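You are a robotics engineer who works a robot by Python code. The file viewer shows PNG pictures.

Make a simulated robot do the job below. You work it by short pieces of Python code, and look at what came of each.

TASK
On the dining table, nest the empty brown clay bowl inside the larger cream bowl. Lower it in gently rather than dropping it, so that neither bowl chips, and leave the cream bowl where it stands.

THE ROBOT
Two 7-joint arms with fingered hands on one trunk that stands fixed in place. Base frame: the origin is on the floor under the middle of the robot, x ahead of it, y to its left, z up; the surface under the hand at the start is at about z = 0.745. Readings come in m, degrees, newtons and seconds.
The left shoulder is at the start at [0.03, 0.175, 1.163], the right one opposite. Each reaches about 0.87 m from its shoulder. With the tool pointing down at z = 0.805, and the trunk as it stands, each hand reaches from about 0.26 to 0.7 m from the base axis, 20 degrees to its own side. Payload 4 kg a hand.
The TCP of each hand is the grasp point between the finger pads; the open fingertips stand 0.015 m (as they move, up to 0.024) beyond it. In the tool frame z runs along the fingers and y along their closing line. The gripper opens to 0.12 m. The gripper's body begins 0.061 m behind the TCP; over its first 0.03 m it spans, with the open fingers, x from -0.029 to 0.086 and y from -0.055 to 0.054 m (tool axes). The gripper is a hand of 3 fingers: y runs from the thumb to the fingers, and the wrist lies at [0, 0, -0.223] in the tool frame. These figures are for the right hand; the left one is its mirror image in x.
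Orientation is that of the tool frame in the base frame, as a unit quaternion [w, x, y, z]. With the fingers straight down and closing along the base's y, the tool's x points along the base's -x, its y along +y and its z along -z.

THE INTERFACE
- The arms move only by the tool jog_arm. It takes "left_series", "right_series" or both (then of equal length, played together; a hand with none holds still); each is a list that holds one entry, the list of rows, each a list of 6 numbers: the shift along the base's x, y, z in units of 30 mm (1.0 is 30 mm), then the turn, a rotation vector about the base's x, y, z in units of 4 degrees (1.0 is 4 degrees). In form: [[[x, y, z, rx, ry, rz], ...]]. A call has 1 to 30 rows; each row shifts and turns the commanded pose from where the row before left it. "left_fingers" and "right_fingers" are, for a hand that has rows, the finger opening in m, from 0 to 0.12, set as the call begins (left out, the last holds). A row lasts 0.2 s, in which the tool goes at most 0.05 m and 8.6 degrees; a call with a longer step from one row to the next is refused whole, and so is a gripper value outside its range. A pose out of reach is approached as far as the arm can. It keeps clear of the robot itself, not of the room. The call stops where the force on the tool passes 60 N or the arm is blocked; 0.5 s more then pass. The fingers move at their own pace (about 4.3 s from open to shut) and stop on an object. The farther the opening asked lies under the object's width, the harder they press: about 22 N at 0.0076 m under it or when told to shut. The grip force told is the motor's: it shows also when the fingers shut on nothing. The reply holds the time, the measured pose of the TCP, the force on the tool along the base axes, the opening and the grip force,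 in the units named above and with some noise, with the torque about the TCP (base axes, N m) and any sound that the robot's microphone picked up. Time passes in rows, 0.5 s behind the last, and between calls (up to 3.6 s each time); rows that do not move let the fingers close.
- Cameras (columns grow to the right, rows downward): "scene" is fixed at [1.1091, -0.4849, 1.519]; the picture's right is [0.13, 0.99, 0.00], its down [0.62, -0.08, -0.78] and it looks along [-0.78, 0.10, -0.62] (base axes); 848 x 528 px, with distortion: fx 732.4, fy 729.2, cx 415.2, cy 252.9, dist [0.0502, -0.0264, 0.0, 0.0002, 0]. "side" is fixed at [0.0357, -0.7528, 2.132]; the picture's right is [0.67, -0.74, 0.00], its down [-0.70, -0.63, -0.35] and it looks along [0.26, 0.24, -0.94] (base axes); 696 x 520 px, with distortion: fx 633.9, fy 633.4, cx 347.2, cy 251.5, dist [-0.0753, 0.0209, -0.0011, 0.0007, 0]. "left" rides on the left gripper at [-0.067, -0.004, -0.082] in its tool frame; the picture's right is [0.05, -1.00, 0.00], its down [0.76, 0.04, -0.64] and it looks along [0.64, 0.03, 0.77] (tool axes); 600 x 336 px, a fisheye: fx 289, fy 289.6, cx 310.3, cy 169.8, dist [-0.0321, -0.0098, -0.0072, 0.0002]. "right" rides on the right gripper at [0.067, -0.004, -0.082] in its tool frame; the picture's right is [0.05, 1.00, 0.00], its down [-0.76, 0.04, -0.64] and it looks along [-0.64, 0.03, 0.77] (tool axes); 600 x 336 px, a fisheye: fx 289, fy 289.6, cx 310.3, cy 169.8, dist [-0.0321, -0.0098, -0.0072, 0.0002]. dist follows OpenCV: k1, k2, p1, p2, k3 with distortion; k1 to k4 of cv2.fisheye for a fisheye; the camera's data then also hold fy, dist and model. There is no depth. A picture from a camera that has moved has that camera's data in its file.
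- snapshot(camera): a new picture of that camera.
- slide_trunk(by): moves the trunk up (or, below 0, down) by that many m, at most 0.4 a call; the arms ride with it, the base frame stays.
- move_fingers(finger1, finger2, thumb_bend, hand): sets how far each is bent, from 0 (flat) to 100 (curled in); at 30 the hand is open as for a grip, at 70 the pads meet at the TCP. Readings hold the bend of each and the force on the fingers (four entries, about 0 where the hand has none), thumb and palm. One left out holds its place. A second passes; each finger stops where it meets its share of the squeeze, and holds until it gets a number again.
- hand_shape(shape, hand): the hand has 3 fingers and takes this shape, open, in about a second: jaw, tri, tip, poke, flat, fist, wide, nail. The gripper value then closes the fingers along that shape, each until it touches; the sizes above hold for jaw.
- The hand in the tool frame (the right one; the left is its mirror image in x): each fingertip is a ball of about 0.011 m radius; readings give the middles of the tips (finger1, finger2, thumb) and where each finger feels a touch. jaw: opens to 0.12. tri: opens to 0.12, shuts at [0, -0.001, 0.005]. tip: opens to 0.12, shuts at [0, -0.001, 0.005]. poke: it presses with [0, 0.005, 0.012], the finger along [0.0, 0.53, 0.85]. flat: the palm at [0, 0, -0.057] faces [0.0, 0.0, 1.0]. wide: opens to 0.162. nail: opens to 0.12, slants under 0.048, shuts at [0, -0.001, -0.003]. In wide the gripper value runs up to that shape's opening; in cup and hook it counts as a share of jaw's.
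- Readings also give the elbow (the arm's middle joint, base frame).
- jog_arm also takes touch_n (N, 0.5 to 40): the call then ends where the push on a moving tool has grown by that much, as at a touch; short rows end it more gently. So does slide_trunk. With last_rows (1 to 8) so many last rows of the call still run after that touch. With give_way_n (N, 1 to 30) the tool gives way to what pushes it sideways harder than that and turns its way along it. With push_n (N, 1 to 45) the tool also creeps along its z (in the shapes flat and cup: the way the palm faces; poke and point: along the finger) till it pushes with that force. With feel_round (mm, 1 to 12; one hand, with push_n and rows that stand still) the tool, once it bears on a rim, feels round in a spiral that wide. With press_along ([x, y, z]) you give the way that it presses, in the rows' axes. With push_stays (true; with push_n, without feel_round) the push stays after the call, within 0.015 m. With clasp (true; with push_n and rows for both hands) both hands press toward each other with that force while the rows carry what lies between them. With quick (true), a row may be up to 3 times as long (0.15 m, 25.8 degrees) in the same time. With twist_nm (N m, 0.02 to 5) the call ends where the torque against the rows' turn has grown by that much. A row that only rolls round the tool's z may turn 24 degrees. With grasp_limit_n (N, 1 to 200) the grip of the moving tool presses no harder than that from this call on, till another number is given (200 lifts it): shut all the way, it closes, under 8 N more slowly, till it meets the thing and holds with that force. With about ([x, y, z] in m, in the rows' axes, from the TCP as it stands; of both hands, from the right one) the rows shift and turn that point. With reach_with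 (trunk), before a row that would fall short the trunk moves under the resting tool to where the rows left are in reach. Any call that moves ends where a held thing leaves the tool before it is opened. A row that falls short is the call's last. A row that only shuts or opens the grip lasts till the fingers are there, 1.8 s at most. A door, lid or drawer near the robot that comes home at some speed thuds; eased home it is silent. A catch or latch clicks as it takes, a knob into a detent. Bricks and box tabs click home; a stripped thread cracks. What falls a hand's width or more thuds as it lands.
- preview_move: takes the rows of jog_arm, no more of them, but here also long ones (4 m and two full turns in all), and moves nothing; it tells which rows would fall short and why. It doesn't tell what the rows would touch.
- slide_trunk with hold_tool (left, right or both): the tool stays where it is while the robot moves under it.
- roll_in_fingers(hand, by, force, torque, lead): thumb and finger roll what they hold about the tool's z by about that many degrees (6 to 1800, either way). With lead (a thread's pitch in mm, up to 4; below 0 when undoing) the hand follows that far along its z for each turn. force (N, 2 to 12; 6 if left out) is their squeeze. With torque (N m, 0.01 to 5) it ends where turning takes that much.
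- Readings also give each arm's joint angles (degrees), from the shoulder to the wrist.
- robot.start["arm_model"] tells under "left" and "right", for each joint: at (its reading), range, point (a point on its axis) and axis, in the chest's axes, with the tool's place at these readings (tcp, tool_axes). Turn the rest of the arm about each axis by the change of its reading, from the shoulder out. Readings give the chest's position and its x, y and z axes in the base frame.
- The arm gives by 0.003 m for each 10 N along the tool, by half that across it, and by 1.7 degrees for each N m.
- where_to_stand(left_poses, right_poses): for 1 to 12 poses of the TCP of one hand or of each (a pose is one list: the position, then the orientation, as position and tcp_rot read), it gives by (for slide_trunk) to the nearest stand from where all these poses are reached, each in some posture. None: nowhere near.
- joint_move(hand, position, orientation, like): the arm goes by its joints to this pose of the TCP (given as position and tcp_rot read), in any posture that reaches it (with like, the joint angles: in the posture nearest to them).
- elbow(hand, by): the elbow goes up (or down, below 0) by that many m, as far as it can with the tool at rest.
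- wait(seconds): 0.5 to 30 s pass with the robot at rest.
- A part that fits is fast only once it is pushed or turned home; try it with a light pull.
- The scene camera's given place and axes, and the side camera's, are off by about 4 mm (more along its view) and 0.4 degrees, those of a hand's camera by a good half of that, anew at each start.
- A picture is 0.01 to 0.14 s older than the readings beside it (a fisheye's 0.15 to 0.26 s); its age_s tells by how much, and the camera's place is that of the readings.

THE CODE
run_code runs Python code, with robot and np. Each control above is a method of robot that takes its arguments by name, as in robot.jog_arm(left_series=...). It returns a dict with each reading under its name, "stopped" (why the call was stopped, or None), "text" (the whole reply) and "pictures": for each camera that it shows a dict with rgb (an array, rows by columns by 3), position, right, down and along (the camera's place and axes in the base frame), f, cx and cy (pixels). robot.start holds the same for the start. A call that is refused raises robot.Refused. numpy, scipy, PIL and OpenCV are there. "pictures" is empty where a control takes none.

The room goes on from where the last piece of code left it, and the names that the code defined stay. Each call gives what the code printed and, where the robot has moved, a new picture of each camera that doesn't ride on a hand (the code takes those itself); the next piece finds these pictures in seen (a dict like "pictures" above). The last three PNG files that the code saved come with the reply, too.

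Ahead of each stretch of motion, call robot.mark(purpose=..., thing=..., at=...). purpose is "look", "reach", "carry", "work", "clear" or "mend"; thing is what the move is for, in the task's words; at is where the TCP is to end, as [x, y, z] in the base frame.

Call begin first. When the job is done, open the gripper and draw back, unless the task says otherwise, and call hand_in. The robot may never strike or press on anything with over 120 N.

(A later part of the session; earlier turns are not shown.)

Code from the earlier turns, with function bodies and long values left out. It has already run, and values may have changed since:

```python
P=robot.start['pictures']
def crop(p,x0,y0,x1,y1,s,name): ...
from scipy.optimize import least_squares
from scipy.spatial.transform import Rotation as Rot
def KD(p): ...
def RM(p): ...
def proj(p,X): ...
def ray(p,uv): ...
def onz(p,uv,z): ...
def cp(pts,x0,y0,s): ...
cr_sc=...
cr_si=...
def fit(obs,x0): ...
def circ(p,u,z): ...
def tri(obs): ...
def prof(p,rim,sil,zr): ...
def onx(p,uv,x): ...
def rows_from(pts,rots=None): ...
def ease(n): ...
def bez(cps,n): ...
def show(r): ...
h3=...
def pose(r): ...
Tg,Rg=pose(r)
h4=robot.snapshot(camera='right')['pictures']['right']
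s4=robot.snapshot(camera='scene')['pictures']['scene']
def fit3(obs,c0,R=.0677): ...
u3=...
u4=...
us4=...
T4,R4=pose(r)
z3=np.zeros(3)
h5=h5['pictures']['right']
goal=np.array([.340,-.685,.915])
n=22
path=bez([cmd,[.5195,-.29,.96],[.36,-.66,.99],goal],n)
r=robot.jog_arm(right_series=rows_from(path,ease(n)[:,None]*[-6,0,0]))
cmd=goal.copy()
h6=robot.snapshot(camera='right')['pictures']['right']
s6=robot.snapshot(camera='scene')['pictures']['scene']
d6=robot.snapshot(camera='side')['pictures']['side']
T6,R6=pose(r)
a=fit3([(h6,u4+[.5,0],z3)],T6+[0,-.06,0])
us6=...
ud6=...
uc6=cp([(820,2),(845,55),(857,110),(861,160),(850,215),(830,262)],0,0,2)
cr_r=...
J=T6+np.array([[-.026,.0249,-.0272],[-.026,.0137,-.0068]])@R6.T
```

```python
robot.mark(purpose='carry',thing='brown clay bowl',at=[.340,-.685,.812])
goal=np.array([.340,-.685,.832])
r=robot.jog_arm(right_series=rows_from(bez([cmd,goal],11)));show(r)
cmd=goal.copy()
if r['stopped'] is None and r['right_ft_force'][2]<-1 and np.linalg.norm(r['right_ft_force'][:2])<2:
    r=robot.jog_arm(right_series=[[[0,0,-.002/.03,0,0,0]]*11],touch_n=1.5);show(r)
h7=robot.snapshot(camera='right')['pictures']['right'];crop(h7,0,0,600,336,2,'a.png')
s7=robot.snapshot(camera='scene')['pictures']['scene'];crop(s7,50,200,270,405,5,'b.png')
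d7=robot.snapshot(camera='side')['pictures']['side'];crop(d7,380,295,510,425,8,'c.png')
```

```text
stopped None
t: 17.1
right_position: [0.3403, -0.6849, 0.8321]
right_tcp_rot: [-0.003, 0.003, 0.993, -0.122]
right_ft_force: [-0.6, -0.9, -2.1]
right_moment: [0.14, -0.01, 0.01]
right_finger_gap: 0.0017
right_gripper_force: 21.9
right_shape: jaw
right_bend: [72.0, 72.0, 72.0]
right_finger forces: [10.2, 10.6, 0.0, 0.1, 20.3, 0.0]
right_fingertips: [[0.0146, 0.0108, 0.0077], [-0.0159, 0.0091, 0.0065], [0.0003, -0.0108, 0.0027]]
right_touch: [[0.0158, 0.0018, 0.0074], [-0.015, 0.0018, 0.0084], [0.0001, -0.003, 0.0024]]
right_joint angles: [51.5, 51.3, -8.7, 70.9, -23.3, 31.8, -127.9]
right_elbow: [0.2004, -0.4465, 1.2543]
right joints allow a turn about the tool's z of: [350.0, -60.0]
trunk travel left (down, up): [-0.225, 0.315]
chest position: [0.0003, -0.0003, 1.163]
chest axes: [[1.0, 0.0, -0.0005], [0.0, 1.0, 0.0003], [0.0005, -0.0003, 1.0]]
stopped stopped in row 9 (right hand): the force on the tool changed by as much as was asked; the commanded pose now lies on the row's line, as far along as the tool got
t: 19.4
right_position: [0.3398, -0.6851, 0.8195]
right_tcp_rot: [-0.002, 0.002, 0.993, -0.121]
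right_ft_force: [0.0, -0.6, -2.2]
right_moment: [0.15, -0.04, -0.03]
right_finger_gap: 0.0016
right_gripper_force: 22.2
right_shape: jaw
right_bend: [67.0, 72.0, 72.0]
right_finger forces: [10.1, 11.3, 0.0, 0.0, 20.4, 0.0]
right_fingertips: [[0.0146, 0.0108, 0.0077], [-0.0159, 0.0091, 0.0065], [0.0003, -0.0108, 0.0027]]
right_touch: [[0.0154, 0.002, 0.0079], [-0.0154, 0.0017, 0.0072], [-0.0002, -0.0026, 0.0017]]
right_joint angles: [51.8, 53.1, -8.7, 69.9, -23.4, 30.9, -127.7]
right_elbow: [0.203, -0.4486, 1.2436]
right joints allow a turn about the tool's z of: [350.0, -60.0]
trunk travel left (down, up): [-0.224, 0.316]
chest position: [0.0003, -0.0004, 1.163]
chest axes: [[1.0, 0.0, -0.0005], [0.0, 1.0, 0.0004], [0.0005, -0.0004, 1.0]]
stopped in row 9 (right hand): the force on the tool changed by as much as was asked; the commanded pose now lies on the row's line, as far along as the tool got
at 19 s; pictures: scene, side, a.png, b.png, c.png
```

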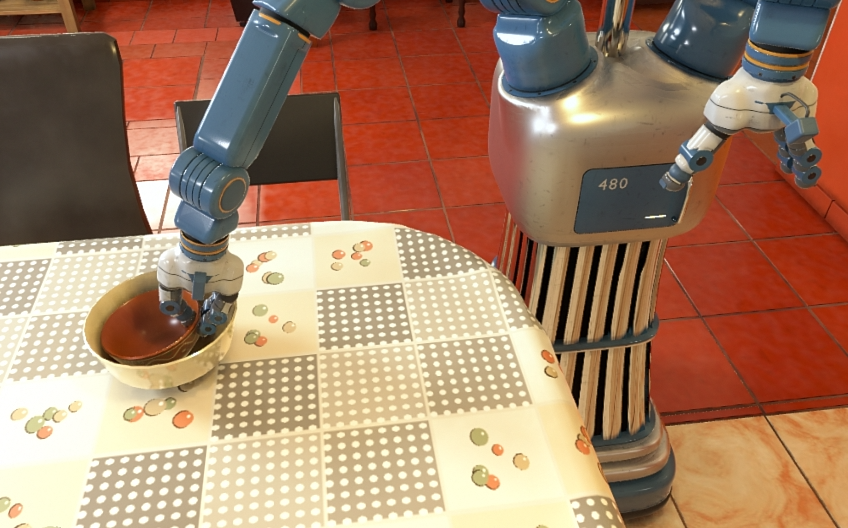

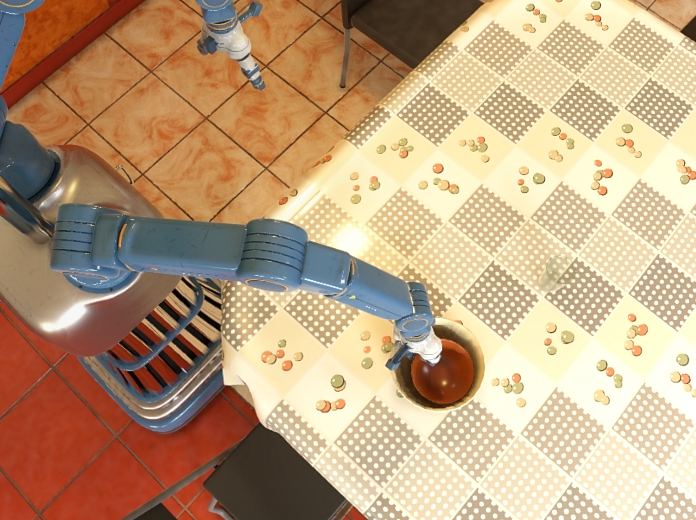

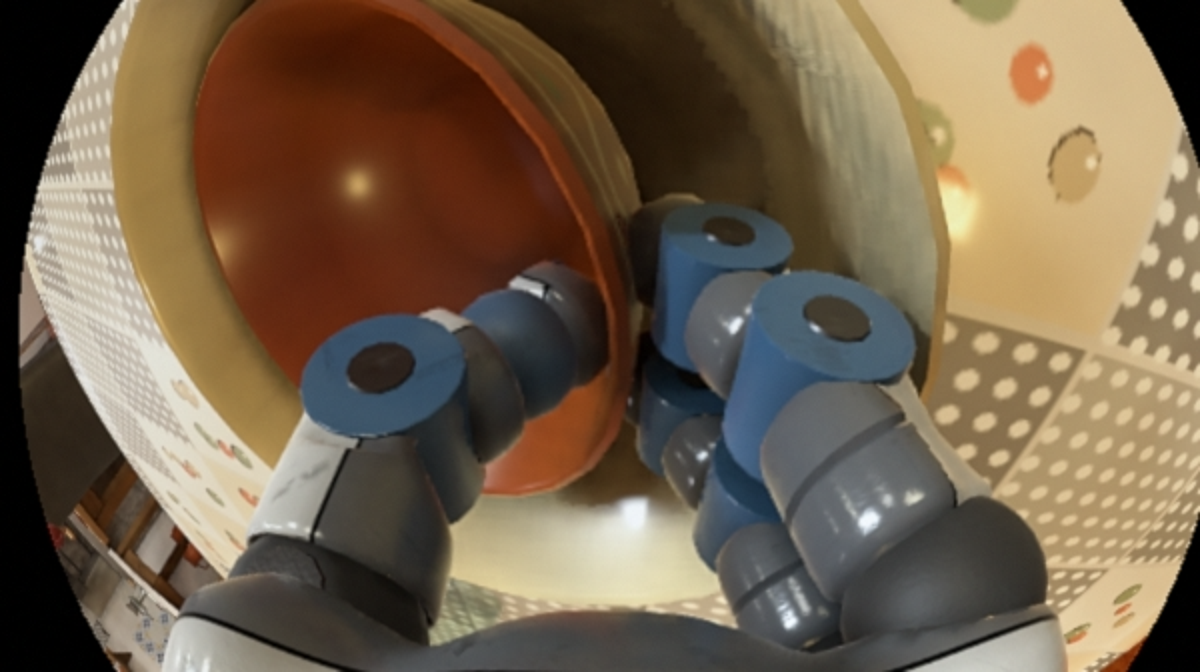

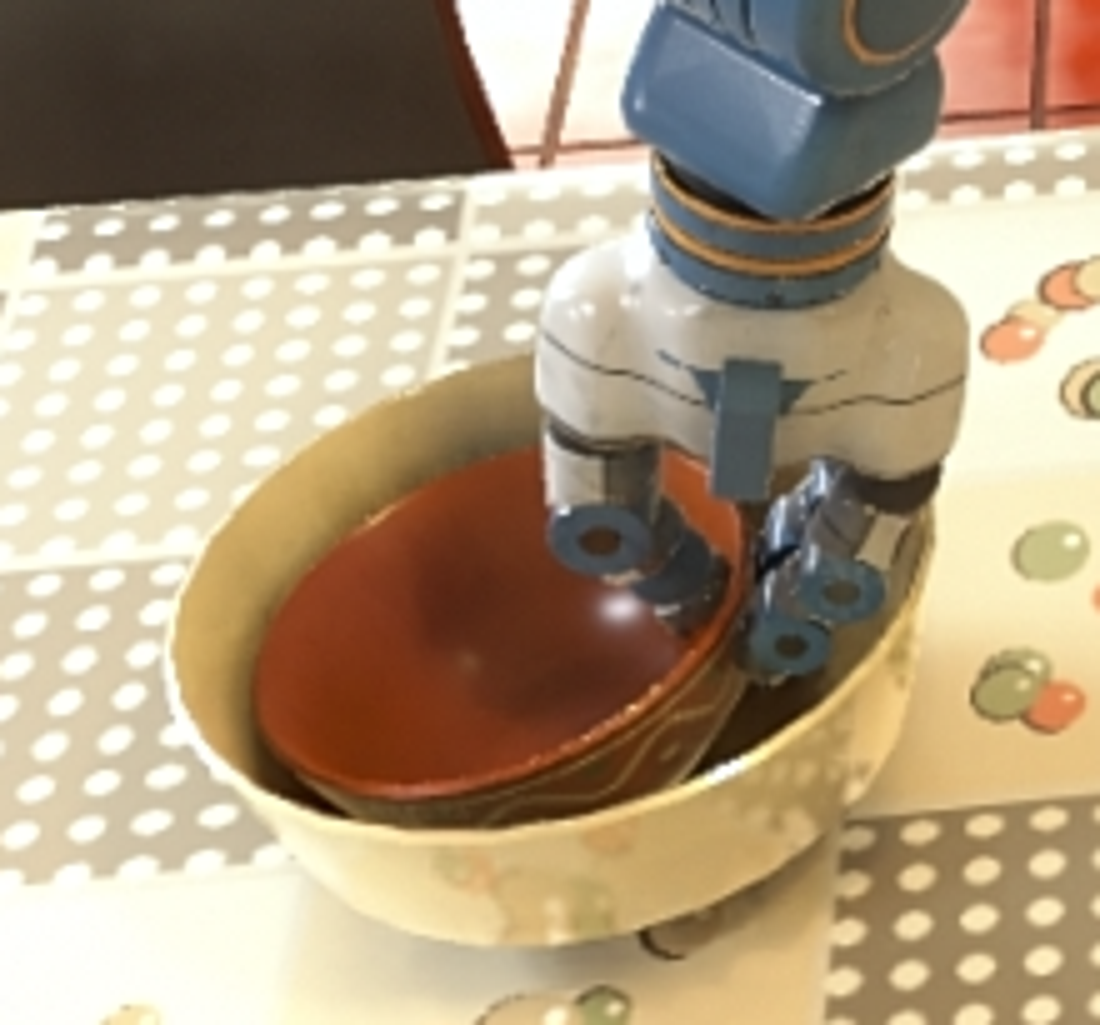

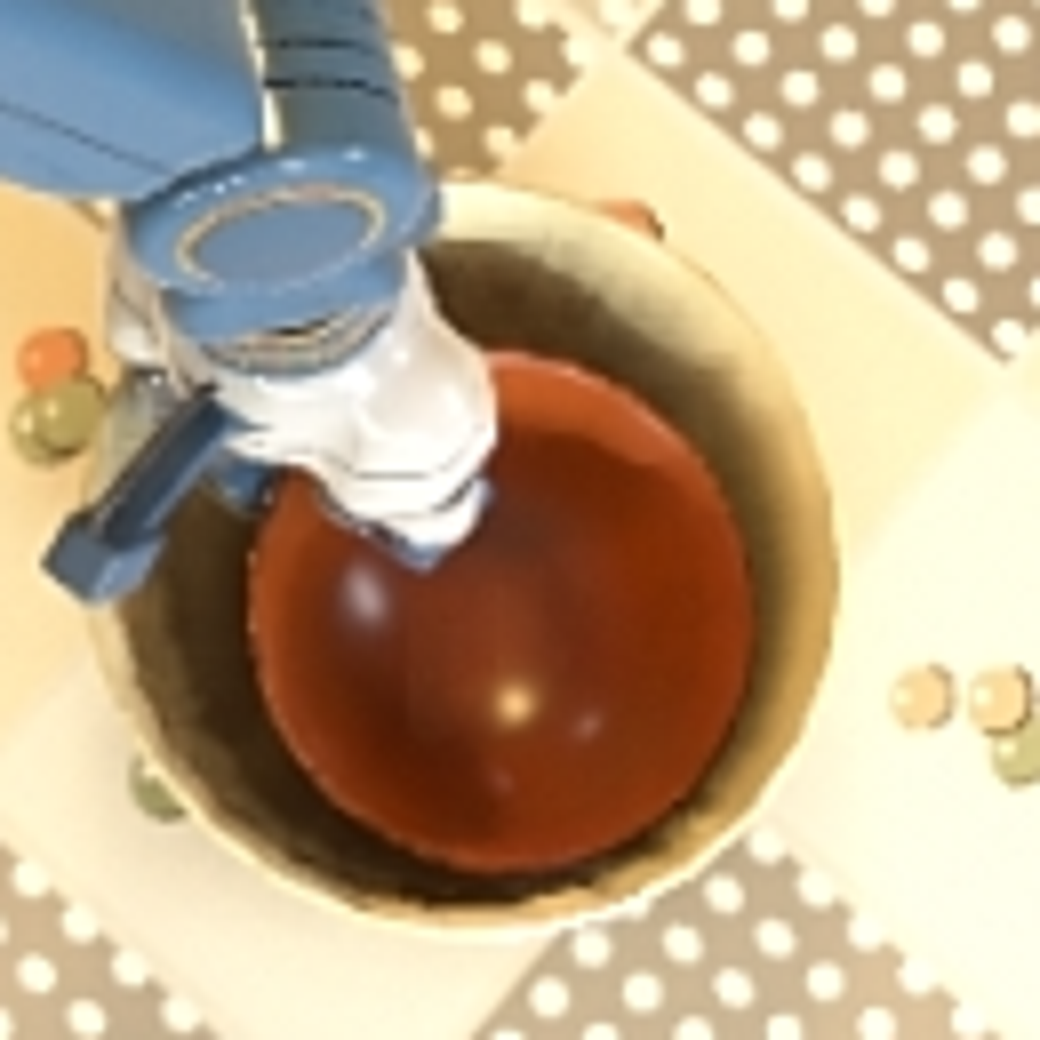

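```python
T7,R7=pose(r)
uc7=cp([(857,2),(905,80),(935,170),(950,250),(945,330),(932,398),(120,10),(110,110),(115,200),(140,290),(195,390),(270,467),(450,578),(600,600),(700,600)],0,0,2)
print(fit3([(h7,uc7,z3)],[.343,-.73,.83],R=.099))
print(fit([(h7,uc7),(h6,uc6)],[.34,-.73,.83,.1]))
u7=cp([(193,150),(203,80),(225,35),(258,2),(430,8),(492,63),(547,140),(600,235),(627,320),(631,390),(608,455),(570,485),(500,495),(297,383),(242,308),(206,225)],0,0,2)
a=fit3([(h7,u7,z3)],T7+[0,-.06,0]);print(a,a[0]-T7)
```

```text
(array([ 0.33975536, -0.73127773,  0.83285595]), array([ 0.739018  , -0.45277669]), np.float64(0.0018821527177424985))
(array([ 0.3431823 , -0.73058007,  0.83144614,  0.10058032]), np.float64(0.004976668702529691), np.float64(0.0017368156545175698))
(array([ 0.34248747, -0.74726358,  0.81759724]), array([8.60246123, 1.20920594]), np.float64(0.00046754225394848295)) [ 0.00268747 -0.06216358 -0.00190276]
at 19 s; pictures: none, as the robot has not moved
```

```python
robot.mark(purpose='carry',thing='brown clay bowl',at=[.340,-.681,.804])
rows=[[0,.0004/.03,-.001/.03,1.1/4,0,0]]*10+[[0,0,-.0008/.03,0,0,0]]*11
r=robot.jog_arm(right_series=[rows],touch_n=5);show(r)
def pics():
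    h=robot.snapshot(camera='right')['pictures']['right'];crop(h,0,0,600,336,2,'a.png')
    s=robot.snapshot(camera='scene')['pictures']['scene'];crop(s,50,200,270,405,5,'b.png')
    d=robot.snapshot(camera='side')['pictures']['side'];crop(d,380,295,510,425,8,'c.png')
    return h,s,d
h8,s8,d8=pics()
```

```text
stopped stopped in row 18 (right hand): the force on the tool changed by as much as was asked; the commanded pose now lies on the row's line, as far along as the tool got
t: 23.6
right_position: [0.3392, -0.6803, 0.8062]
right_tcp_rot: [0.001, -0.002, 1.0, -0.027]
right_ft_force: [0.5, 1.2, -0.6]
right_moment: [0.08, -0.01, 0.02]
right_finger_gap: 0.0019
right_gripper_force: 22.0
right_shape: jaw
right_bend: [66.0, 67.0, 74.0]
right_finger forces: [9.6, 11.5, 0.0, 0.0, 18.7, 0.0]
right_fingertips: [[0.0146, 0.0108, 0.0077], [-0.0146, 0.01, 0.0072], [-0.0002, -0.0099, 0.0022]]
right_touch: [[0.0151, 0.0036, 0.006], [-0.015, 0.0024, 0.0049], [-0.0007, -0.001, 0.0026]]
right_joint angles: [59.1, 58.7, 0.9, 56.7, -17.6, 45.9, -138.8]
right_elbow: [0.1842, -0.4677, 1.2076]
right joints allow a turn about the tool's z of: [340.0, -40.0]
trunk travel left (down, up): [-0.224, 0.316]
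chest position: [0.0001, -0.001, 1.1628]
chest axes: [[1.0, 0.0, -0.0004], [0.0, 1.0, -0.0001], [0.0004, 0.0001, 1.0]]
stopped in row 18 (right hand): the force on the tool changed by as much as was asked; the commanded pose now lies on the row's line, as far along as the tool got
at 24 s; pictures: scene, side, a.png, b.png, c.png
```

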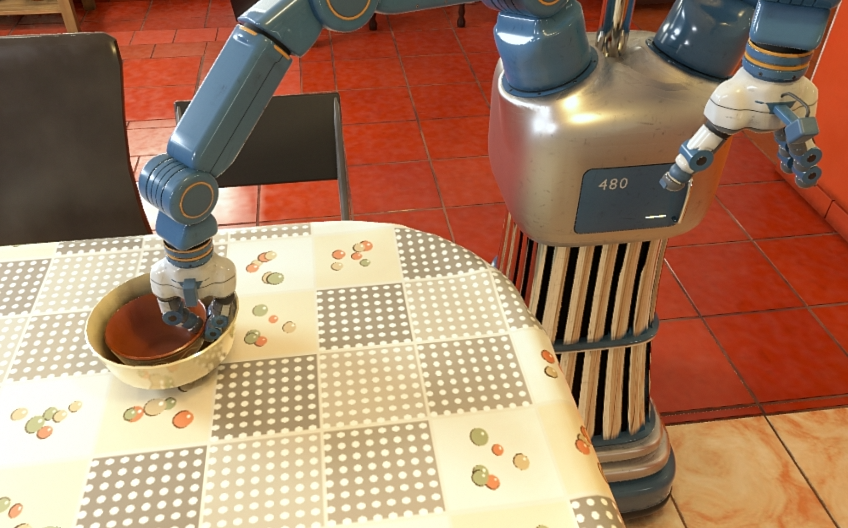

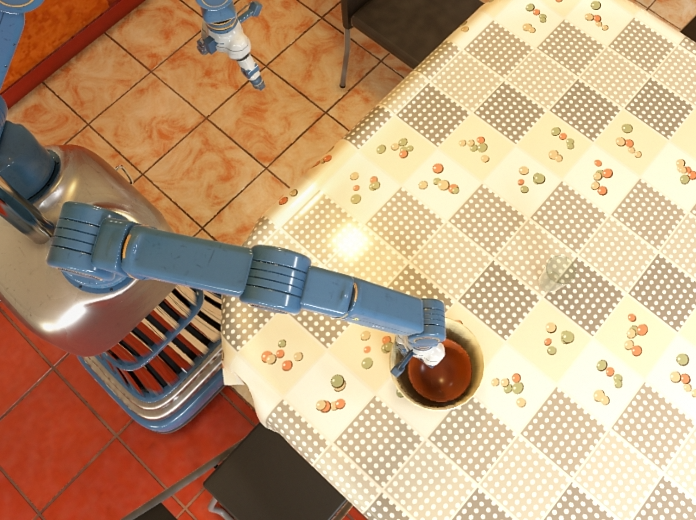

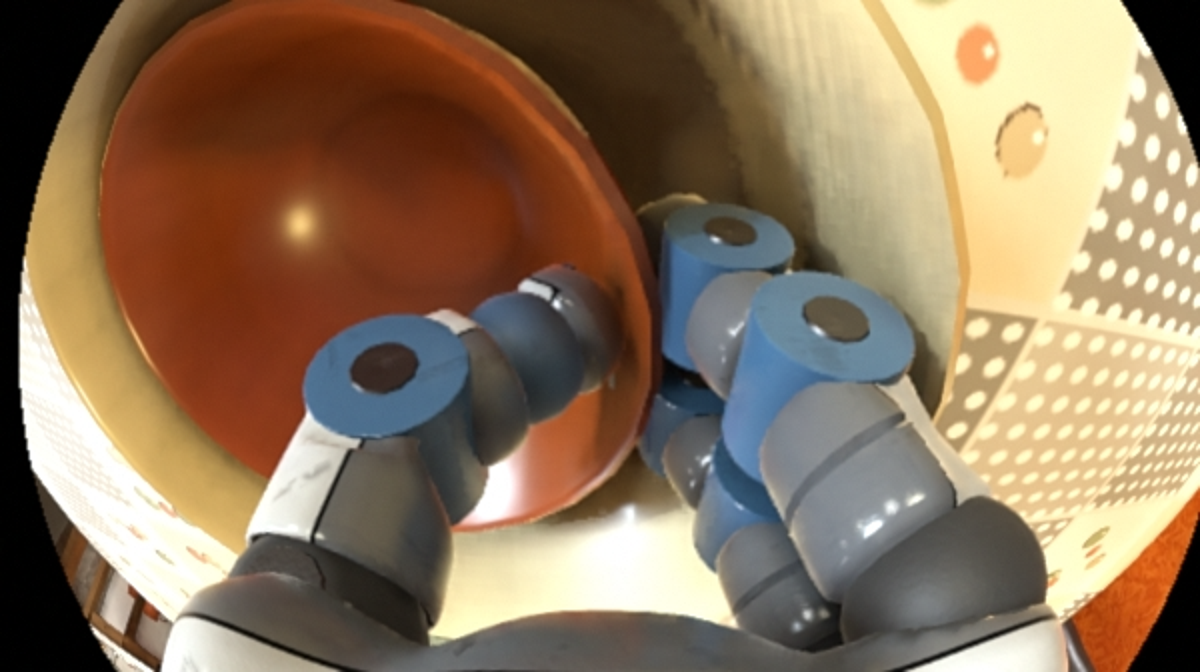

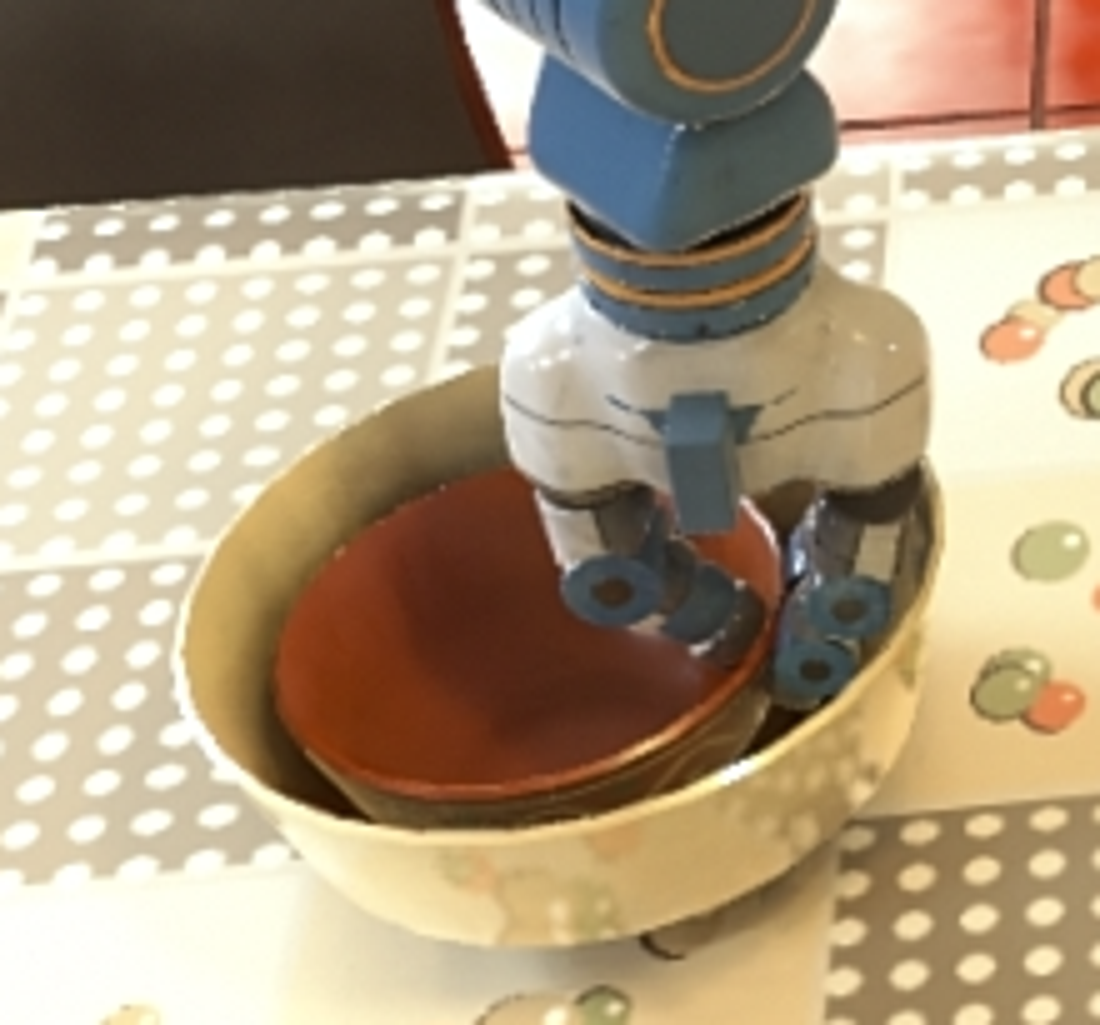

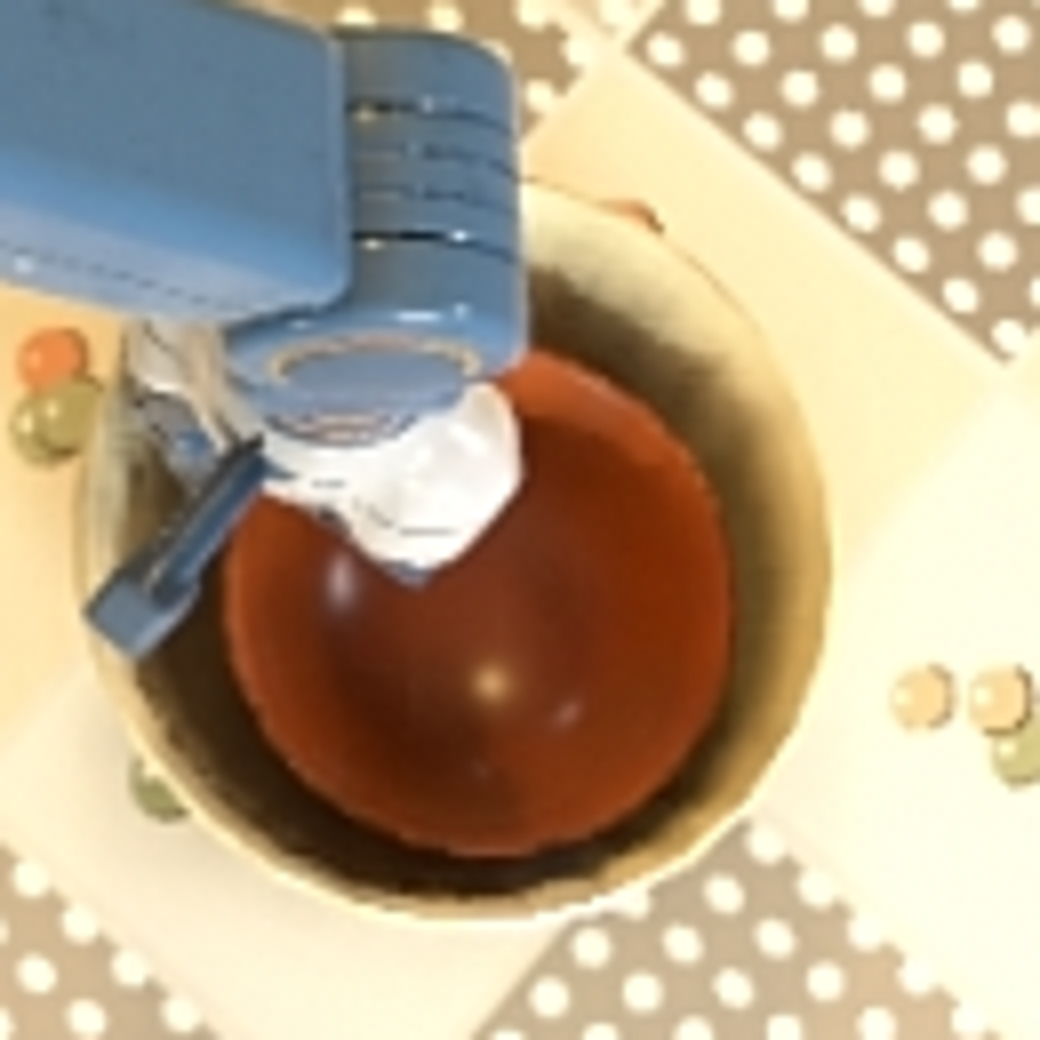

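```python
T8,R8=pose(r)
u8=cp([(100,200),(112,135),(138,75),(180,30),(240,2),(410,7),(480,50),(550,115),(605,185),(648,270),(664,360),(645,435),(605,485),(550,518),(490,529),(260,473),(190,412),(128,320)],0,0,2)
a=fit3([(h8,u8,z3)],T8+[0,-.06,0]);print('brown hand',a,a[0]-T8)
us8=cp([(273,680),(290,615),(340,550),(420,497),(500,466),(760,510),(781,570),(745,675),(650,750),(540,790),(440,801),(350,782),(295,740)],50,200,5)
ud8=cp([(530,349),(620,385),(700,470),(734,590),(710,710),(630,810),(490,857),(360,822),(265,725),(222,600),(240,505)],380,295,8)
print('brown fixed',fit3([(s8,us8,z3),(d8,ud8,z3)],T8+[0,-.06,0]))
cs8=cp([(172,660),(192,575),(250,497),(340,425),(450,375),(935,470),(945,520),(925,605),(860,685),(760,765),(640,815),(470,843),(340,830),(255,790),(195,730)],50,200,5)
cd8=cp([(540,177),(660,228),(760,325),(820,450),(831,570),(800,700),(720,820),(600,900),(460,926),(330,900),(210,830),(120,720),(73,560),(95,415)],380,295,8)
print('cream now',fit3([(s8,cs8,z3),(d8,cd8,z3)],[.34,-.73,.83],R=.099))
print('cream start',fit3([(P['scene'],cr_sc,z3),(P['side'],cr_si,z3)],[.34,-.73,.83],R=.099))
uc8=cp([(878,2),(935,95),(958,190),(970,275),(960,350),(942,410),(97,2),(50,130),(28,240),(50,340),(110,445),(180,515),(235,553)],0,0,2)
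print('cream hand',fit3([(h8,uc8,z3)],[.343,-.73,.83],R=.099))
```

```text
brown hand (array([ 0.34265731, -0.74036167,  0.81289685]), array([1.49547147, 0.25420747]), np.float64(0.0005519519890919457)) [ 0.00345731 -0.06006167  0.00669685]
brown fixed (array([ 0.33705046, -0.74016989,  0.81571515]), array([1.83917086, 0.83214662]), np.float64(0.0006502573363826887))
cream now (array([ 0.33999834, -0.72593969,  0.83496332]), array([0.08491755, 0.60587961]), np.float64(0.001040718762492135))
cream start (array([ 0.3388122 , -0.73078228,  0.83280831]), array([-0.21725135,  0.12682815]), np.float64(0.0008485684899146737))
cream hand (array([ 0.35535996, -0.71322721,  0.82592579]), array([-6.37885644,  2.51820676]), np.float64(0.0010735135399735933))
at 24 s; pictures: none, as the robot has not moved
```

```python
robot.mark(purpose='clear',thing='brown clay bowl',at=T8.tolist())
r=robot.move_fingers(finger1=68,finger2=68,thumb_bend=56,hand='right');show(r)
h9,s9,d9=pics()
```

```text
stopped None
t: 24.9
right_position: [0.3399, -0.6807, 0.8064]
right_tcp_rot: [0.001, 0.0, 1.0, -0.025]
right_ft_force: [-2.4, 0.1, 2.0]
right_mean force: [-0.26, -0.74, 0.38]
right_moment: [0.23, -0.08, -0.06]
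right_finger_gap: 0.0322
right_gripper_force: 5.2
right_shape: fingers
right_bend: [74.0, 64.0, 55.0]
right_finger forces: [4.9, 5.2, 0.0, 0.1, 0.1, 0.1]
right_fingertips: [[0.0162, 0.012, 0.0054], [-0.0141, 0.0168, 0.0062], [-0.0003, -0.0327, 0.0033]]
right_touch: [[0.0139, 0.0032, 0.0043], [-0.0164, 0.05, -0.0207], -]
right_joint angles: [59.3, 58.8, 1.1, 56.3, -17.4, 46.3, -139.0]
right_elbow: [0.1876, -0.4704, 1.201]
trunk travel left (down, up): [-0.224, 0.316]
chest position: [-0.0001, -0.0011, 1.1629]
chest axes: [[1.0, 0.0, -0.0001], [0.0, 1.0, 0.0], [0.0001, 0.0, 1.0]]
at 26 s; pictures: scene, side, a.png, b.png, c.png
```

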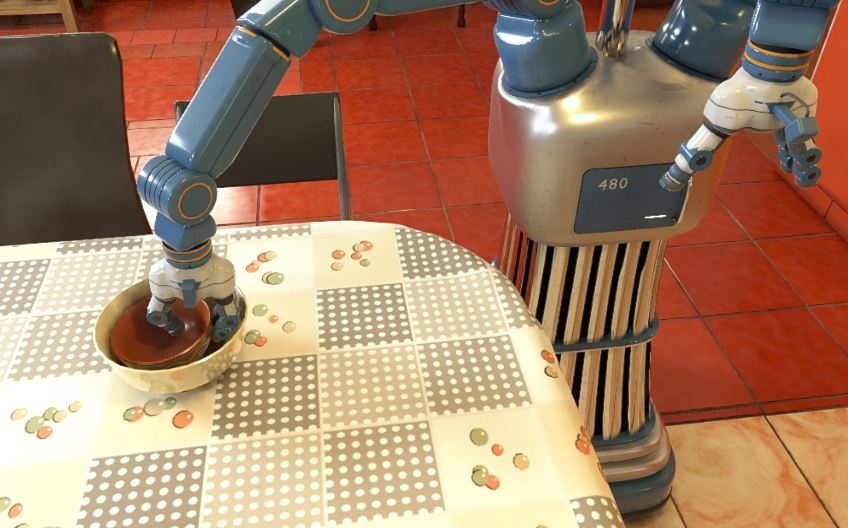

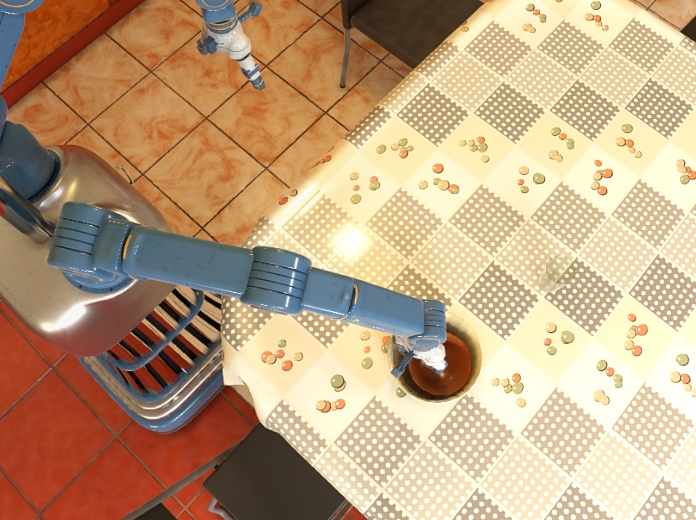

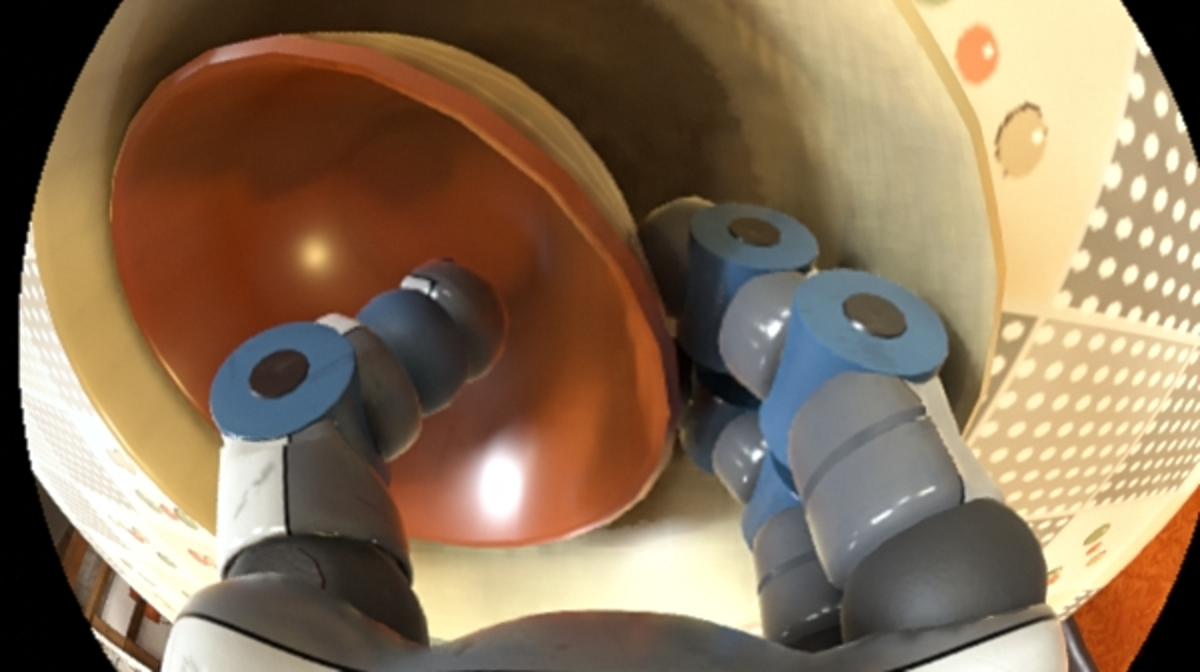

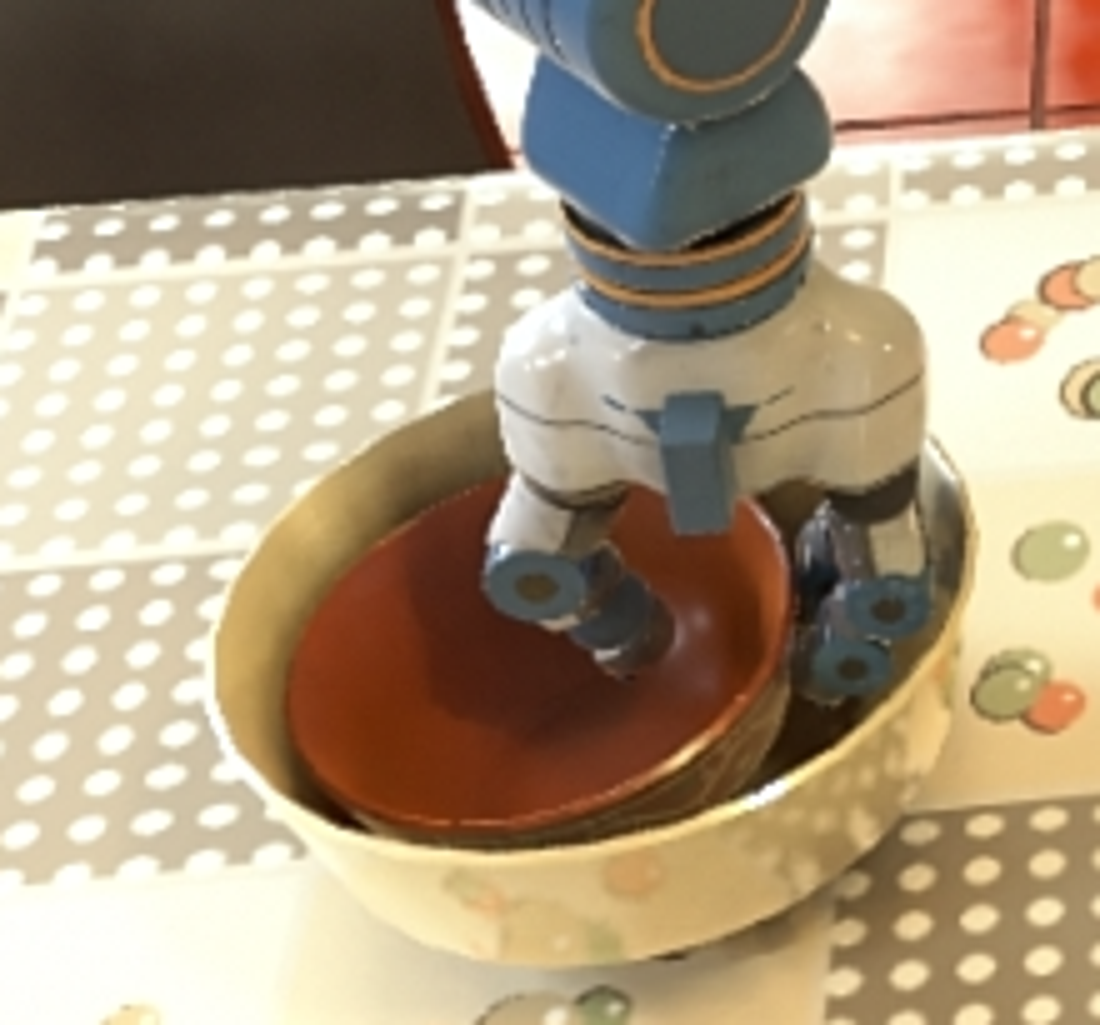

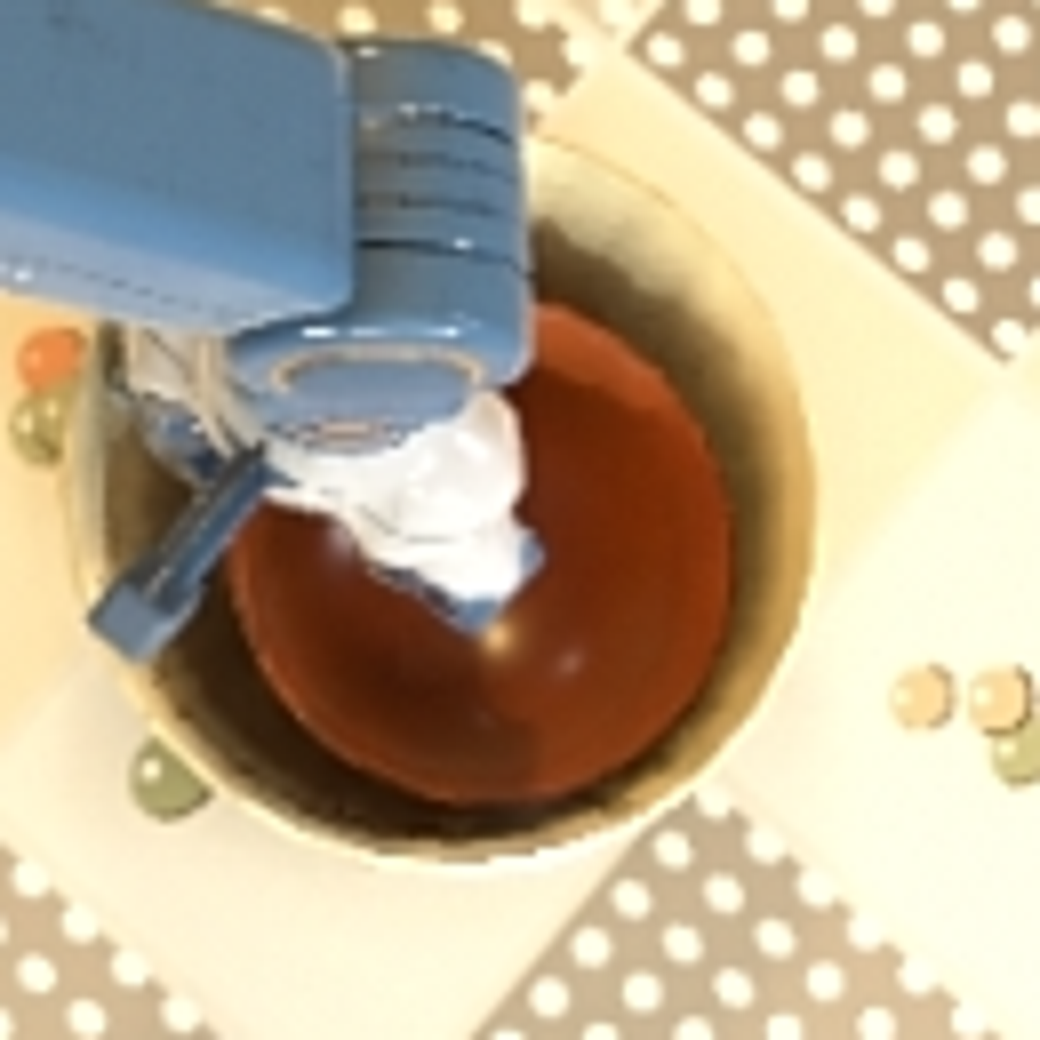

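```python
T9,R9=pose(r)
u9=cp([(109,215),(118,150),(145,98),(200,57),(280,35),(370,52),(450,88),(530,140),(600,210),(655,295),(680,395),(665,465),(625,513),(560,540),(480,548),(410,541),(200,410),(150,345),(120,280)],0,0,2)
a=fit3([(h9,u9,z3)],T8+[0,-.06,0]);print('brown hand',a,a[0]-T9)
us9=cp([(286,700),(302,625),(350,562),(430,508),(500,477),(765,505),(793,570),(785,645),(735,725),(650,787),(550,823),(450,834),(360,812),(305,765)],50,200,5)
ud9=cp([(545,300),(630,345),(700,430),(733,540),(712,655),(630,757),(490,807),(370,778),(270,685),(230,570)],380,295,8)
print('brown fixed',fit3([(s9,us9,z3),(d9,ud9,z3)],T8+[0,-.06,0]))
cs9=cp([(205,680),(225,595),(285,512),(380,438),(480,391),(935,437),(968,490),(977,540),(955,620),(890,708),(790,787),(660,840),(500,866),(370,850),(290,813),(230,750)],50,200,5)
cd9=cp([(545,135),(660,190),(750,280),(805,395),(817,510),(785,650),(700,775),(580,850),(440,873),(320,850),(200,780),(110,675),(58,500),(80,375)],380,295,8)
print('cream now',fit3([(s9,cs9,z3),(d9,cd9,z3)],[.34,-.73,.83],R=.099))
uc9=cp([(912,2),(975,115),(995,200),(1005,275),(997,350),(970,435)],0,0,2)
print(onz(h9,uc9,.831).round(4));print(onz(h8,uc8[:6],.831).round(4));print(onz(h7,uc7[:6],.831).round(4))
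print('joints tool',((onx(h9,cp([(874,315),(755,232)],0,0,2),T9[0]-.026)-T9)@R9).round(4))
h10,s10,d10=pics()
```

```text
brown hand (array([ 0.34733057, -0.73672458,  0.81647552]), array([5.26772257, 3.01729645]), np.float64(0.0008300318982713654)) [ 0.00743057 -0.05602458  0.01007552]
brown fixed (array([ 0.34704426, -0.7339926 ,  0.81816707]), array([3.24211626, 4.43081361]), np.float64(0.0016227667973397267))
cream now (array([ 0.34788014, -0.71610885,  0.83464056]), array([0.64552164, 0.76948241]), np.float64(0.001357246145953306))
[[ 0.2731 -0.6527  0.831 ]
 [ 0.2837 -0.6418  0.831 ]
 [ 0.2936 -0.6351  0.831 ]
 [ 0.3039 -0.6285  0.831 ]
 [ 0.3169 -0.6232  0.831 ]
 [ 0.3359 -0.6183  0.831 ]]
[[ 0.2747 -0.6571  0.831 ]
 [ 0.2831 -0.6484  0.831 ]
 [ 0.2937 -0.6419  0.831 ]
 [ 0.3049 -0.6353  0.831 ]
 [ 0.3173 -0.6312  0.831 ]
 [ 0.3296 -0.6285  0.831 ]]
[[ 0.2758 -0.6574  0.831 ]
 [ 0.2838 -0.65    0.831 ]
 [ 0.2941 -0.6434  0.831 ]
 [ 0.3045 -0.6376  0.831 ]
 [ 0.3173 -0.6334  0.831 ]
 [ 0.3305 -0.63    0.831 ]]
joints tool [[ 0.026   0.0334 -0.0249]
 [ 0.026   0.0203 -0.0051]]
at 26 s; pictures: a.png, b.png, c.png
```

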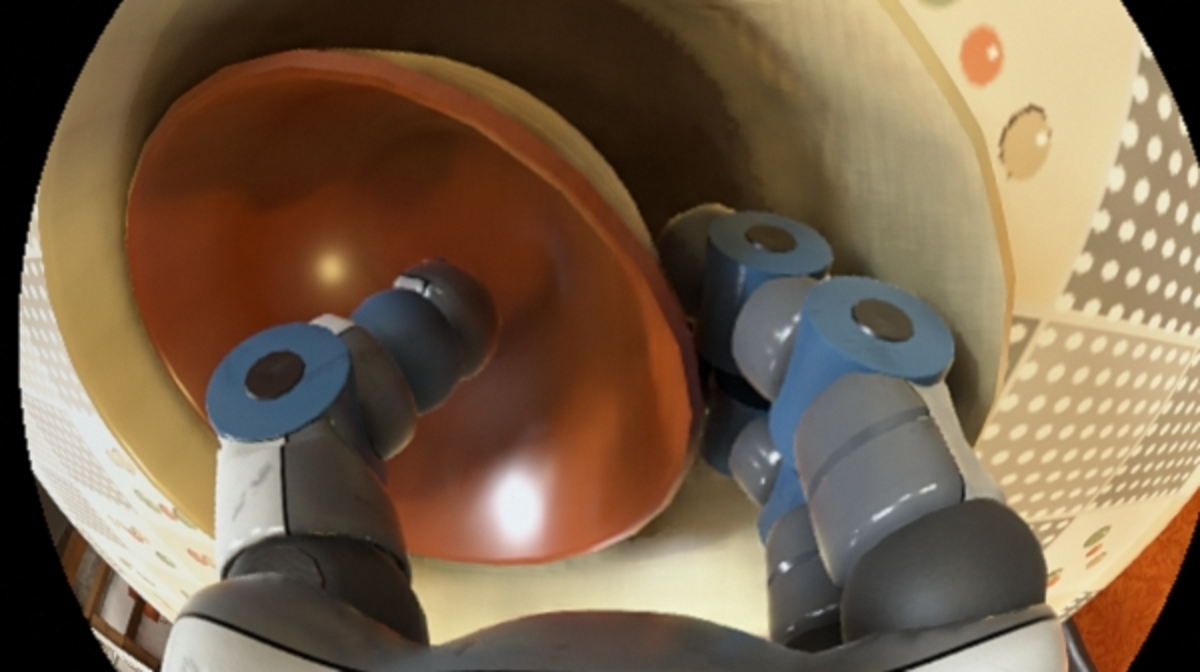

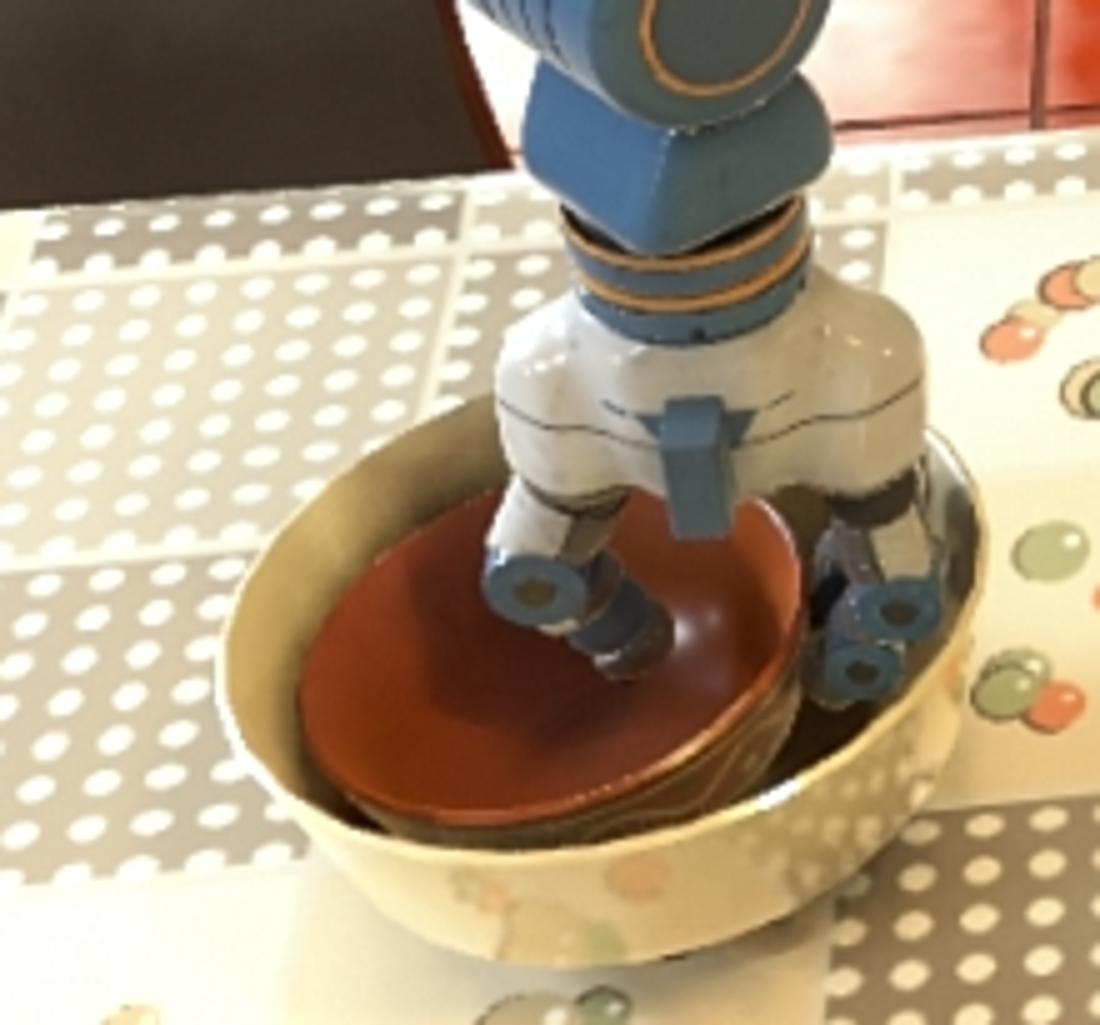

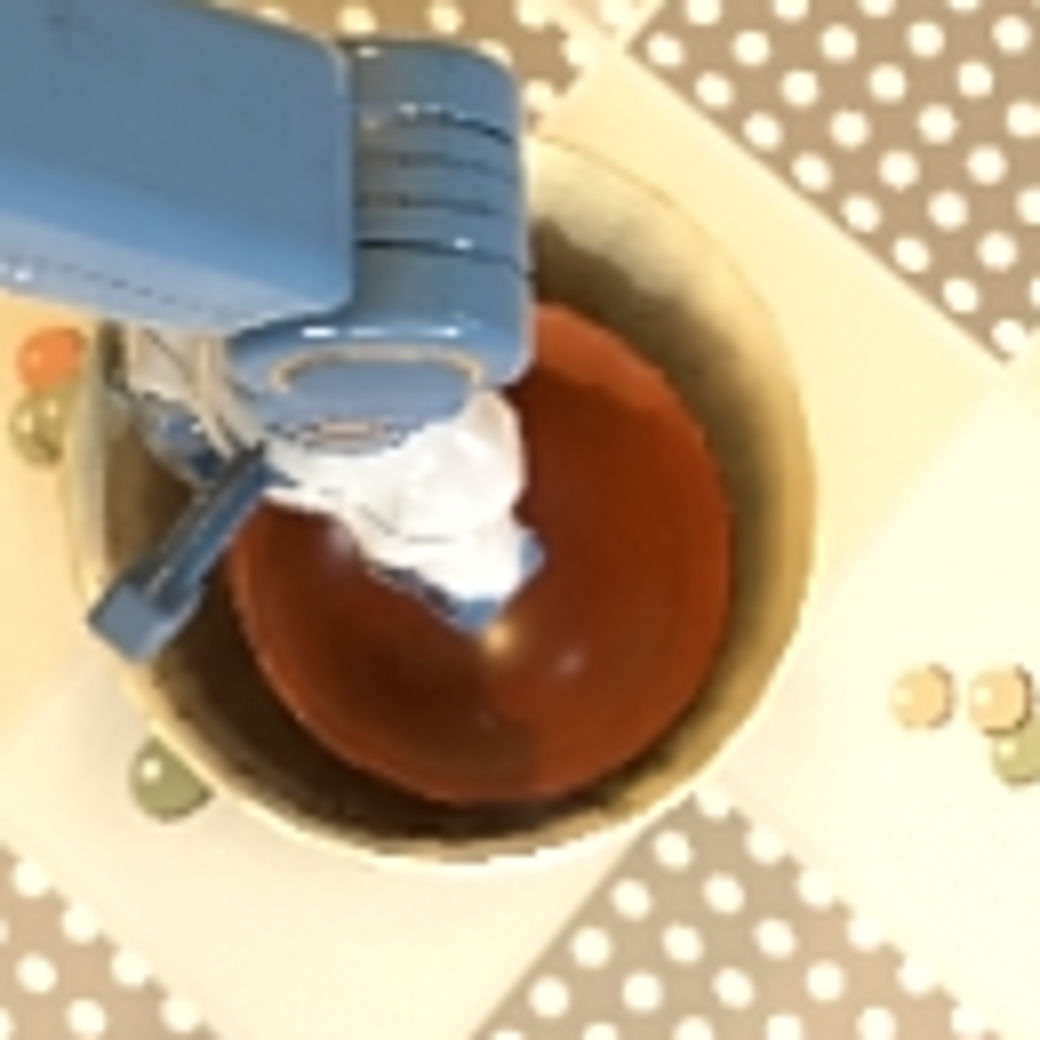

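```python
r=robot.wait(seconds=.5);show(r)
h10,s10,d10=pics()
```

```text
stopped None
t: 26.4
right_position: [0.3396, -0.6808, 0.8046]
right_tcp_rot: [0.001, 0.0, 1.0, -0.025]
right_ft_force: [-1.6, -0.7, 0.4]
right_mean force: [-0.33, -1.06, 0.37]
right_moment: [0.13, 0.02, -0.09]
right_finger_gap: 0.0365
right_gripper_force: 6.3
right_shape: fingers
right_bend: [64.0, 62.0, 55.0]
right_finger forces: [4.3, 8.2, 0.0, 0.1, 0.0, 0.0]
right_fingertips: [[0.017, 0.0146, 0.0081], [-0.0151, 0.0218, 0.0045], [0.0001, -0.0339, 0.0033]]
right_touch: [[0.0162, 0.0055, 0.006], [-0.0159, 0.0554, -0.0213], -]
right_joint angles: [59.3, 59.0, 1.1, 56.1, -17.4, 46.4, -138.9]
right_elbow: [0.1889, -0.4695, 1.2036]
trunk travel left (down, up): [-0.224, 0.316]
chest position: [-0.0, -0.0012, 1.1628]
chest axes: [[1.0, 0.0, -0.0003], [0.0, 1.0, 0.0001], [0.0003, -0.0001, 1.0]]
at 27 s; pictures: scene, side, a.png, b.png, c.png
```

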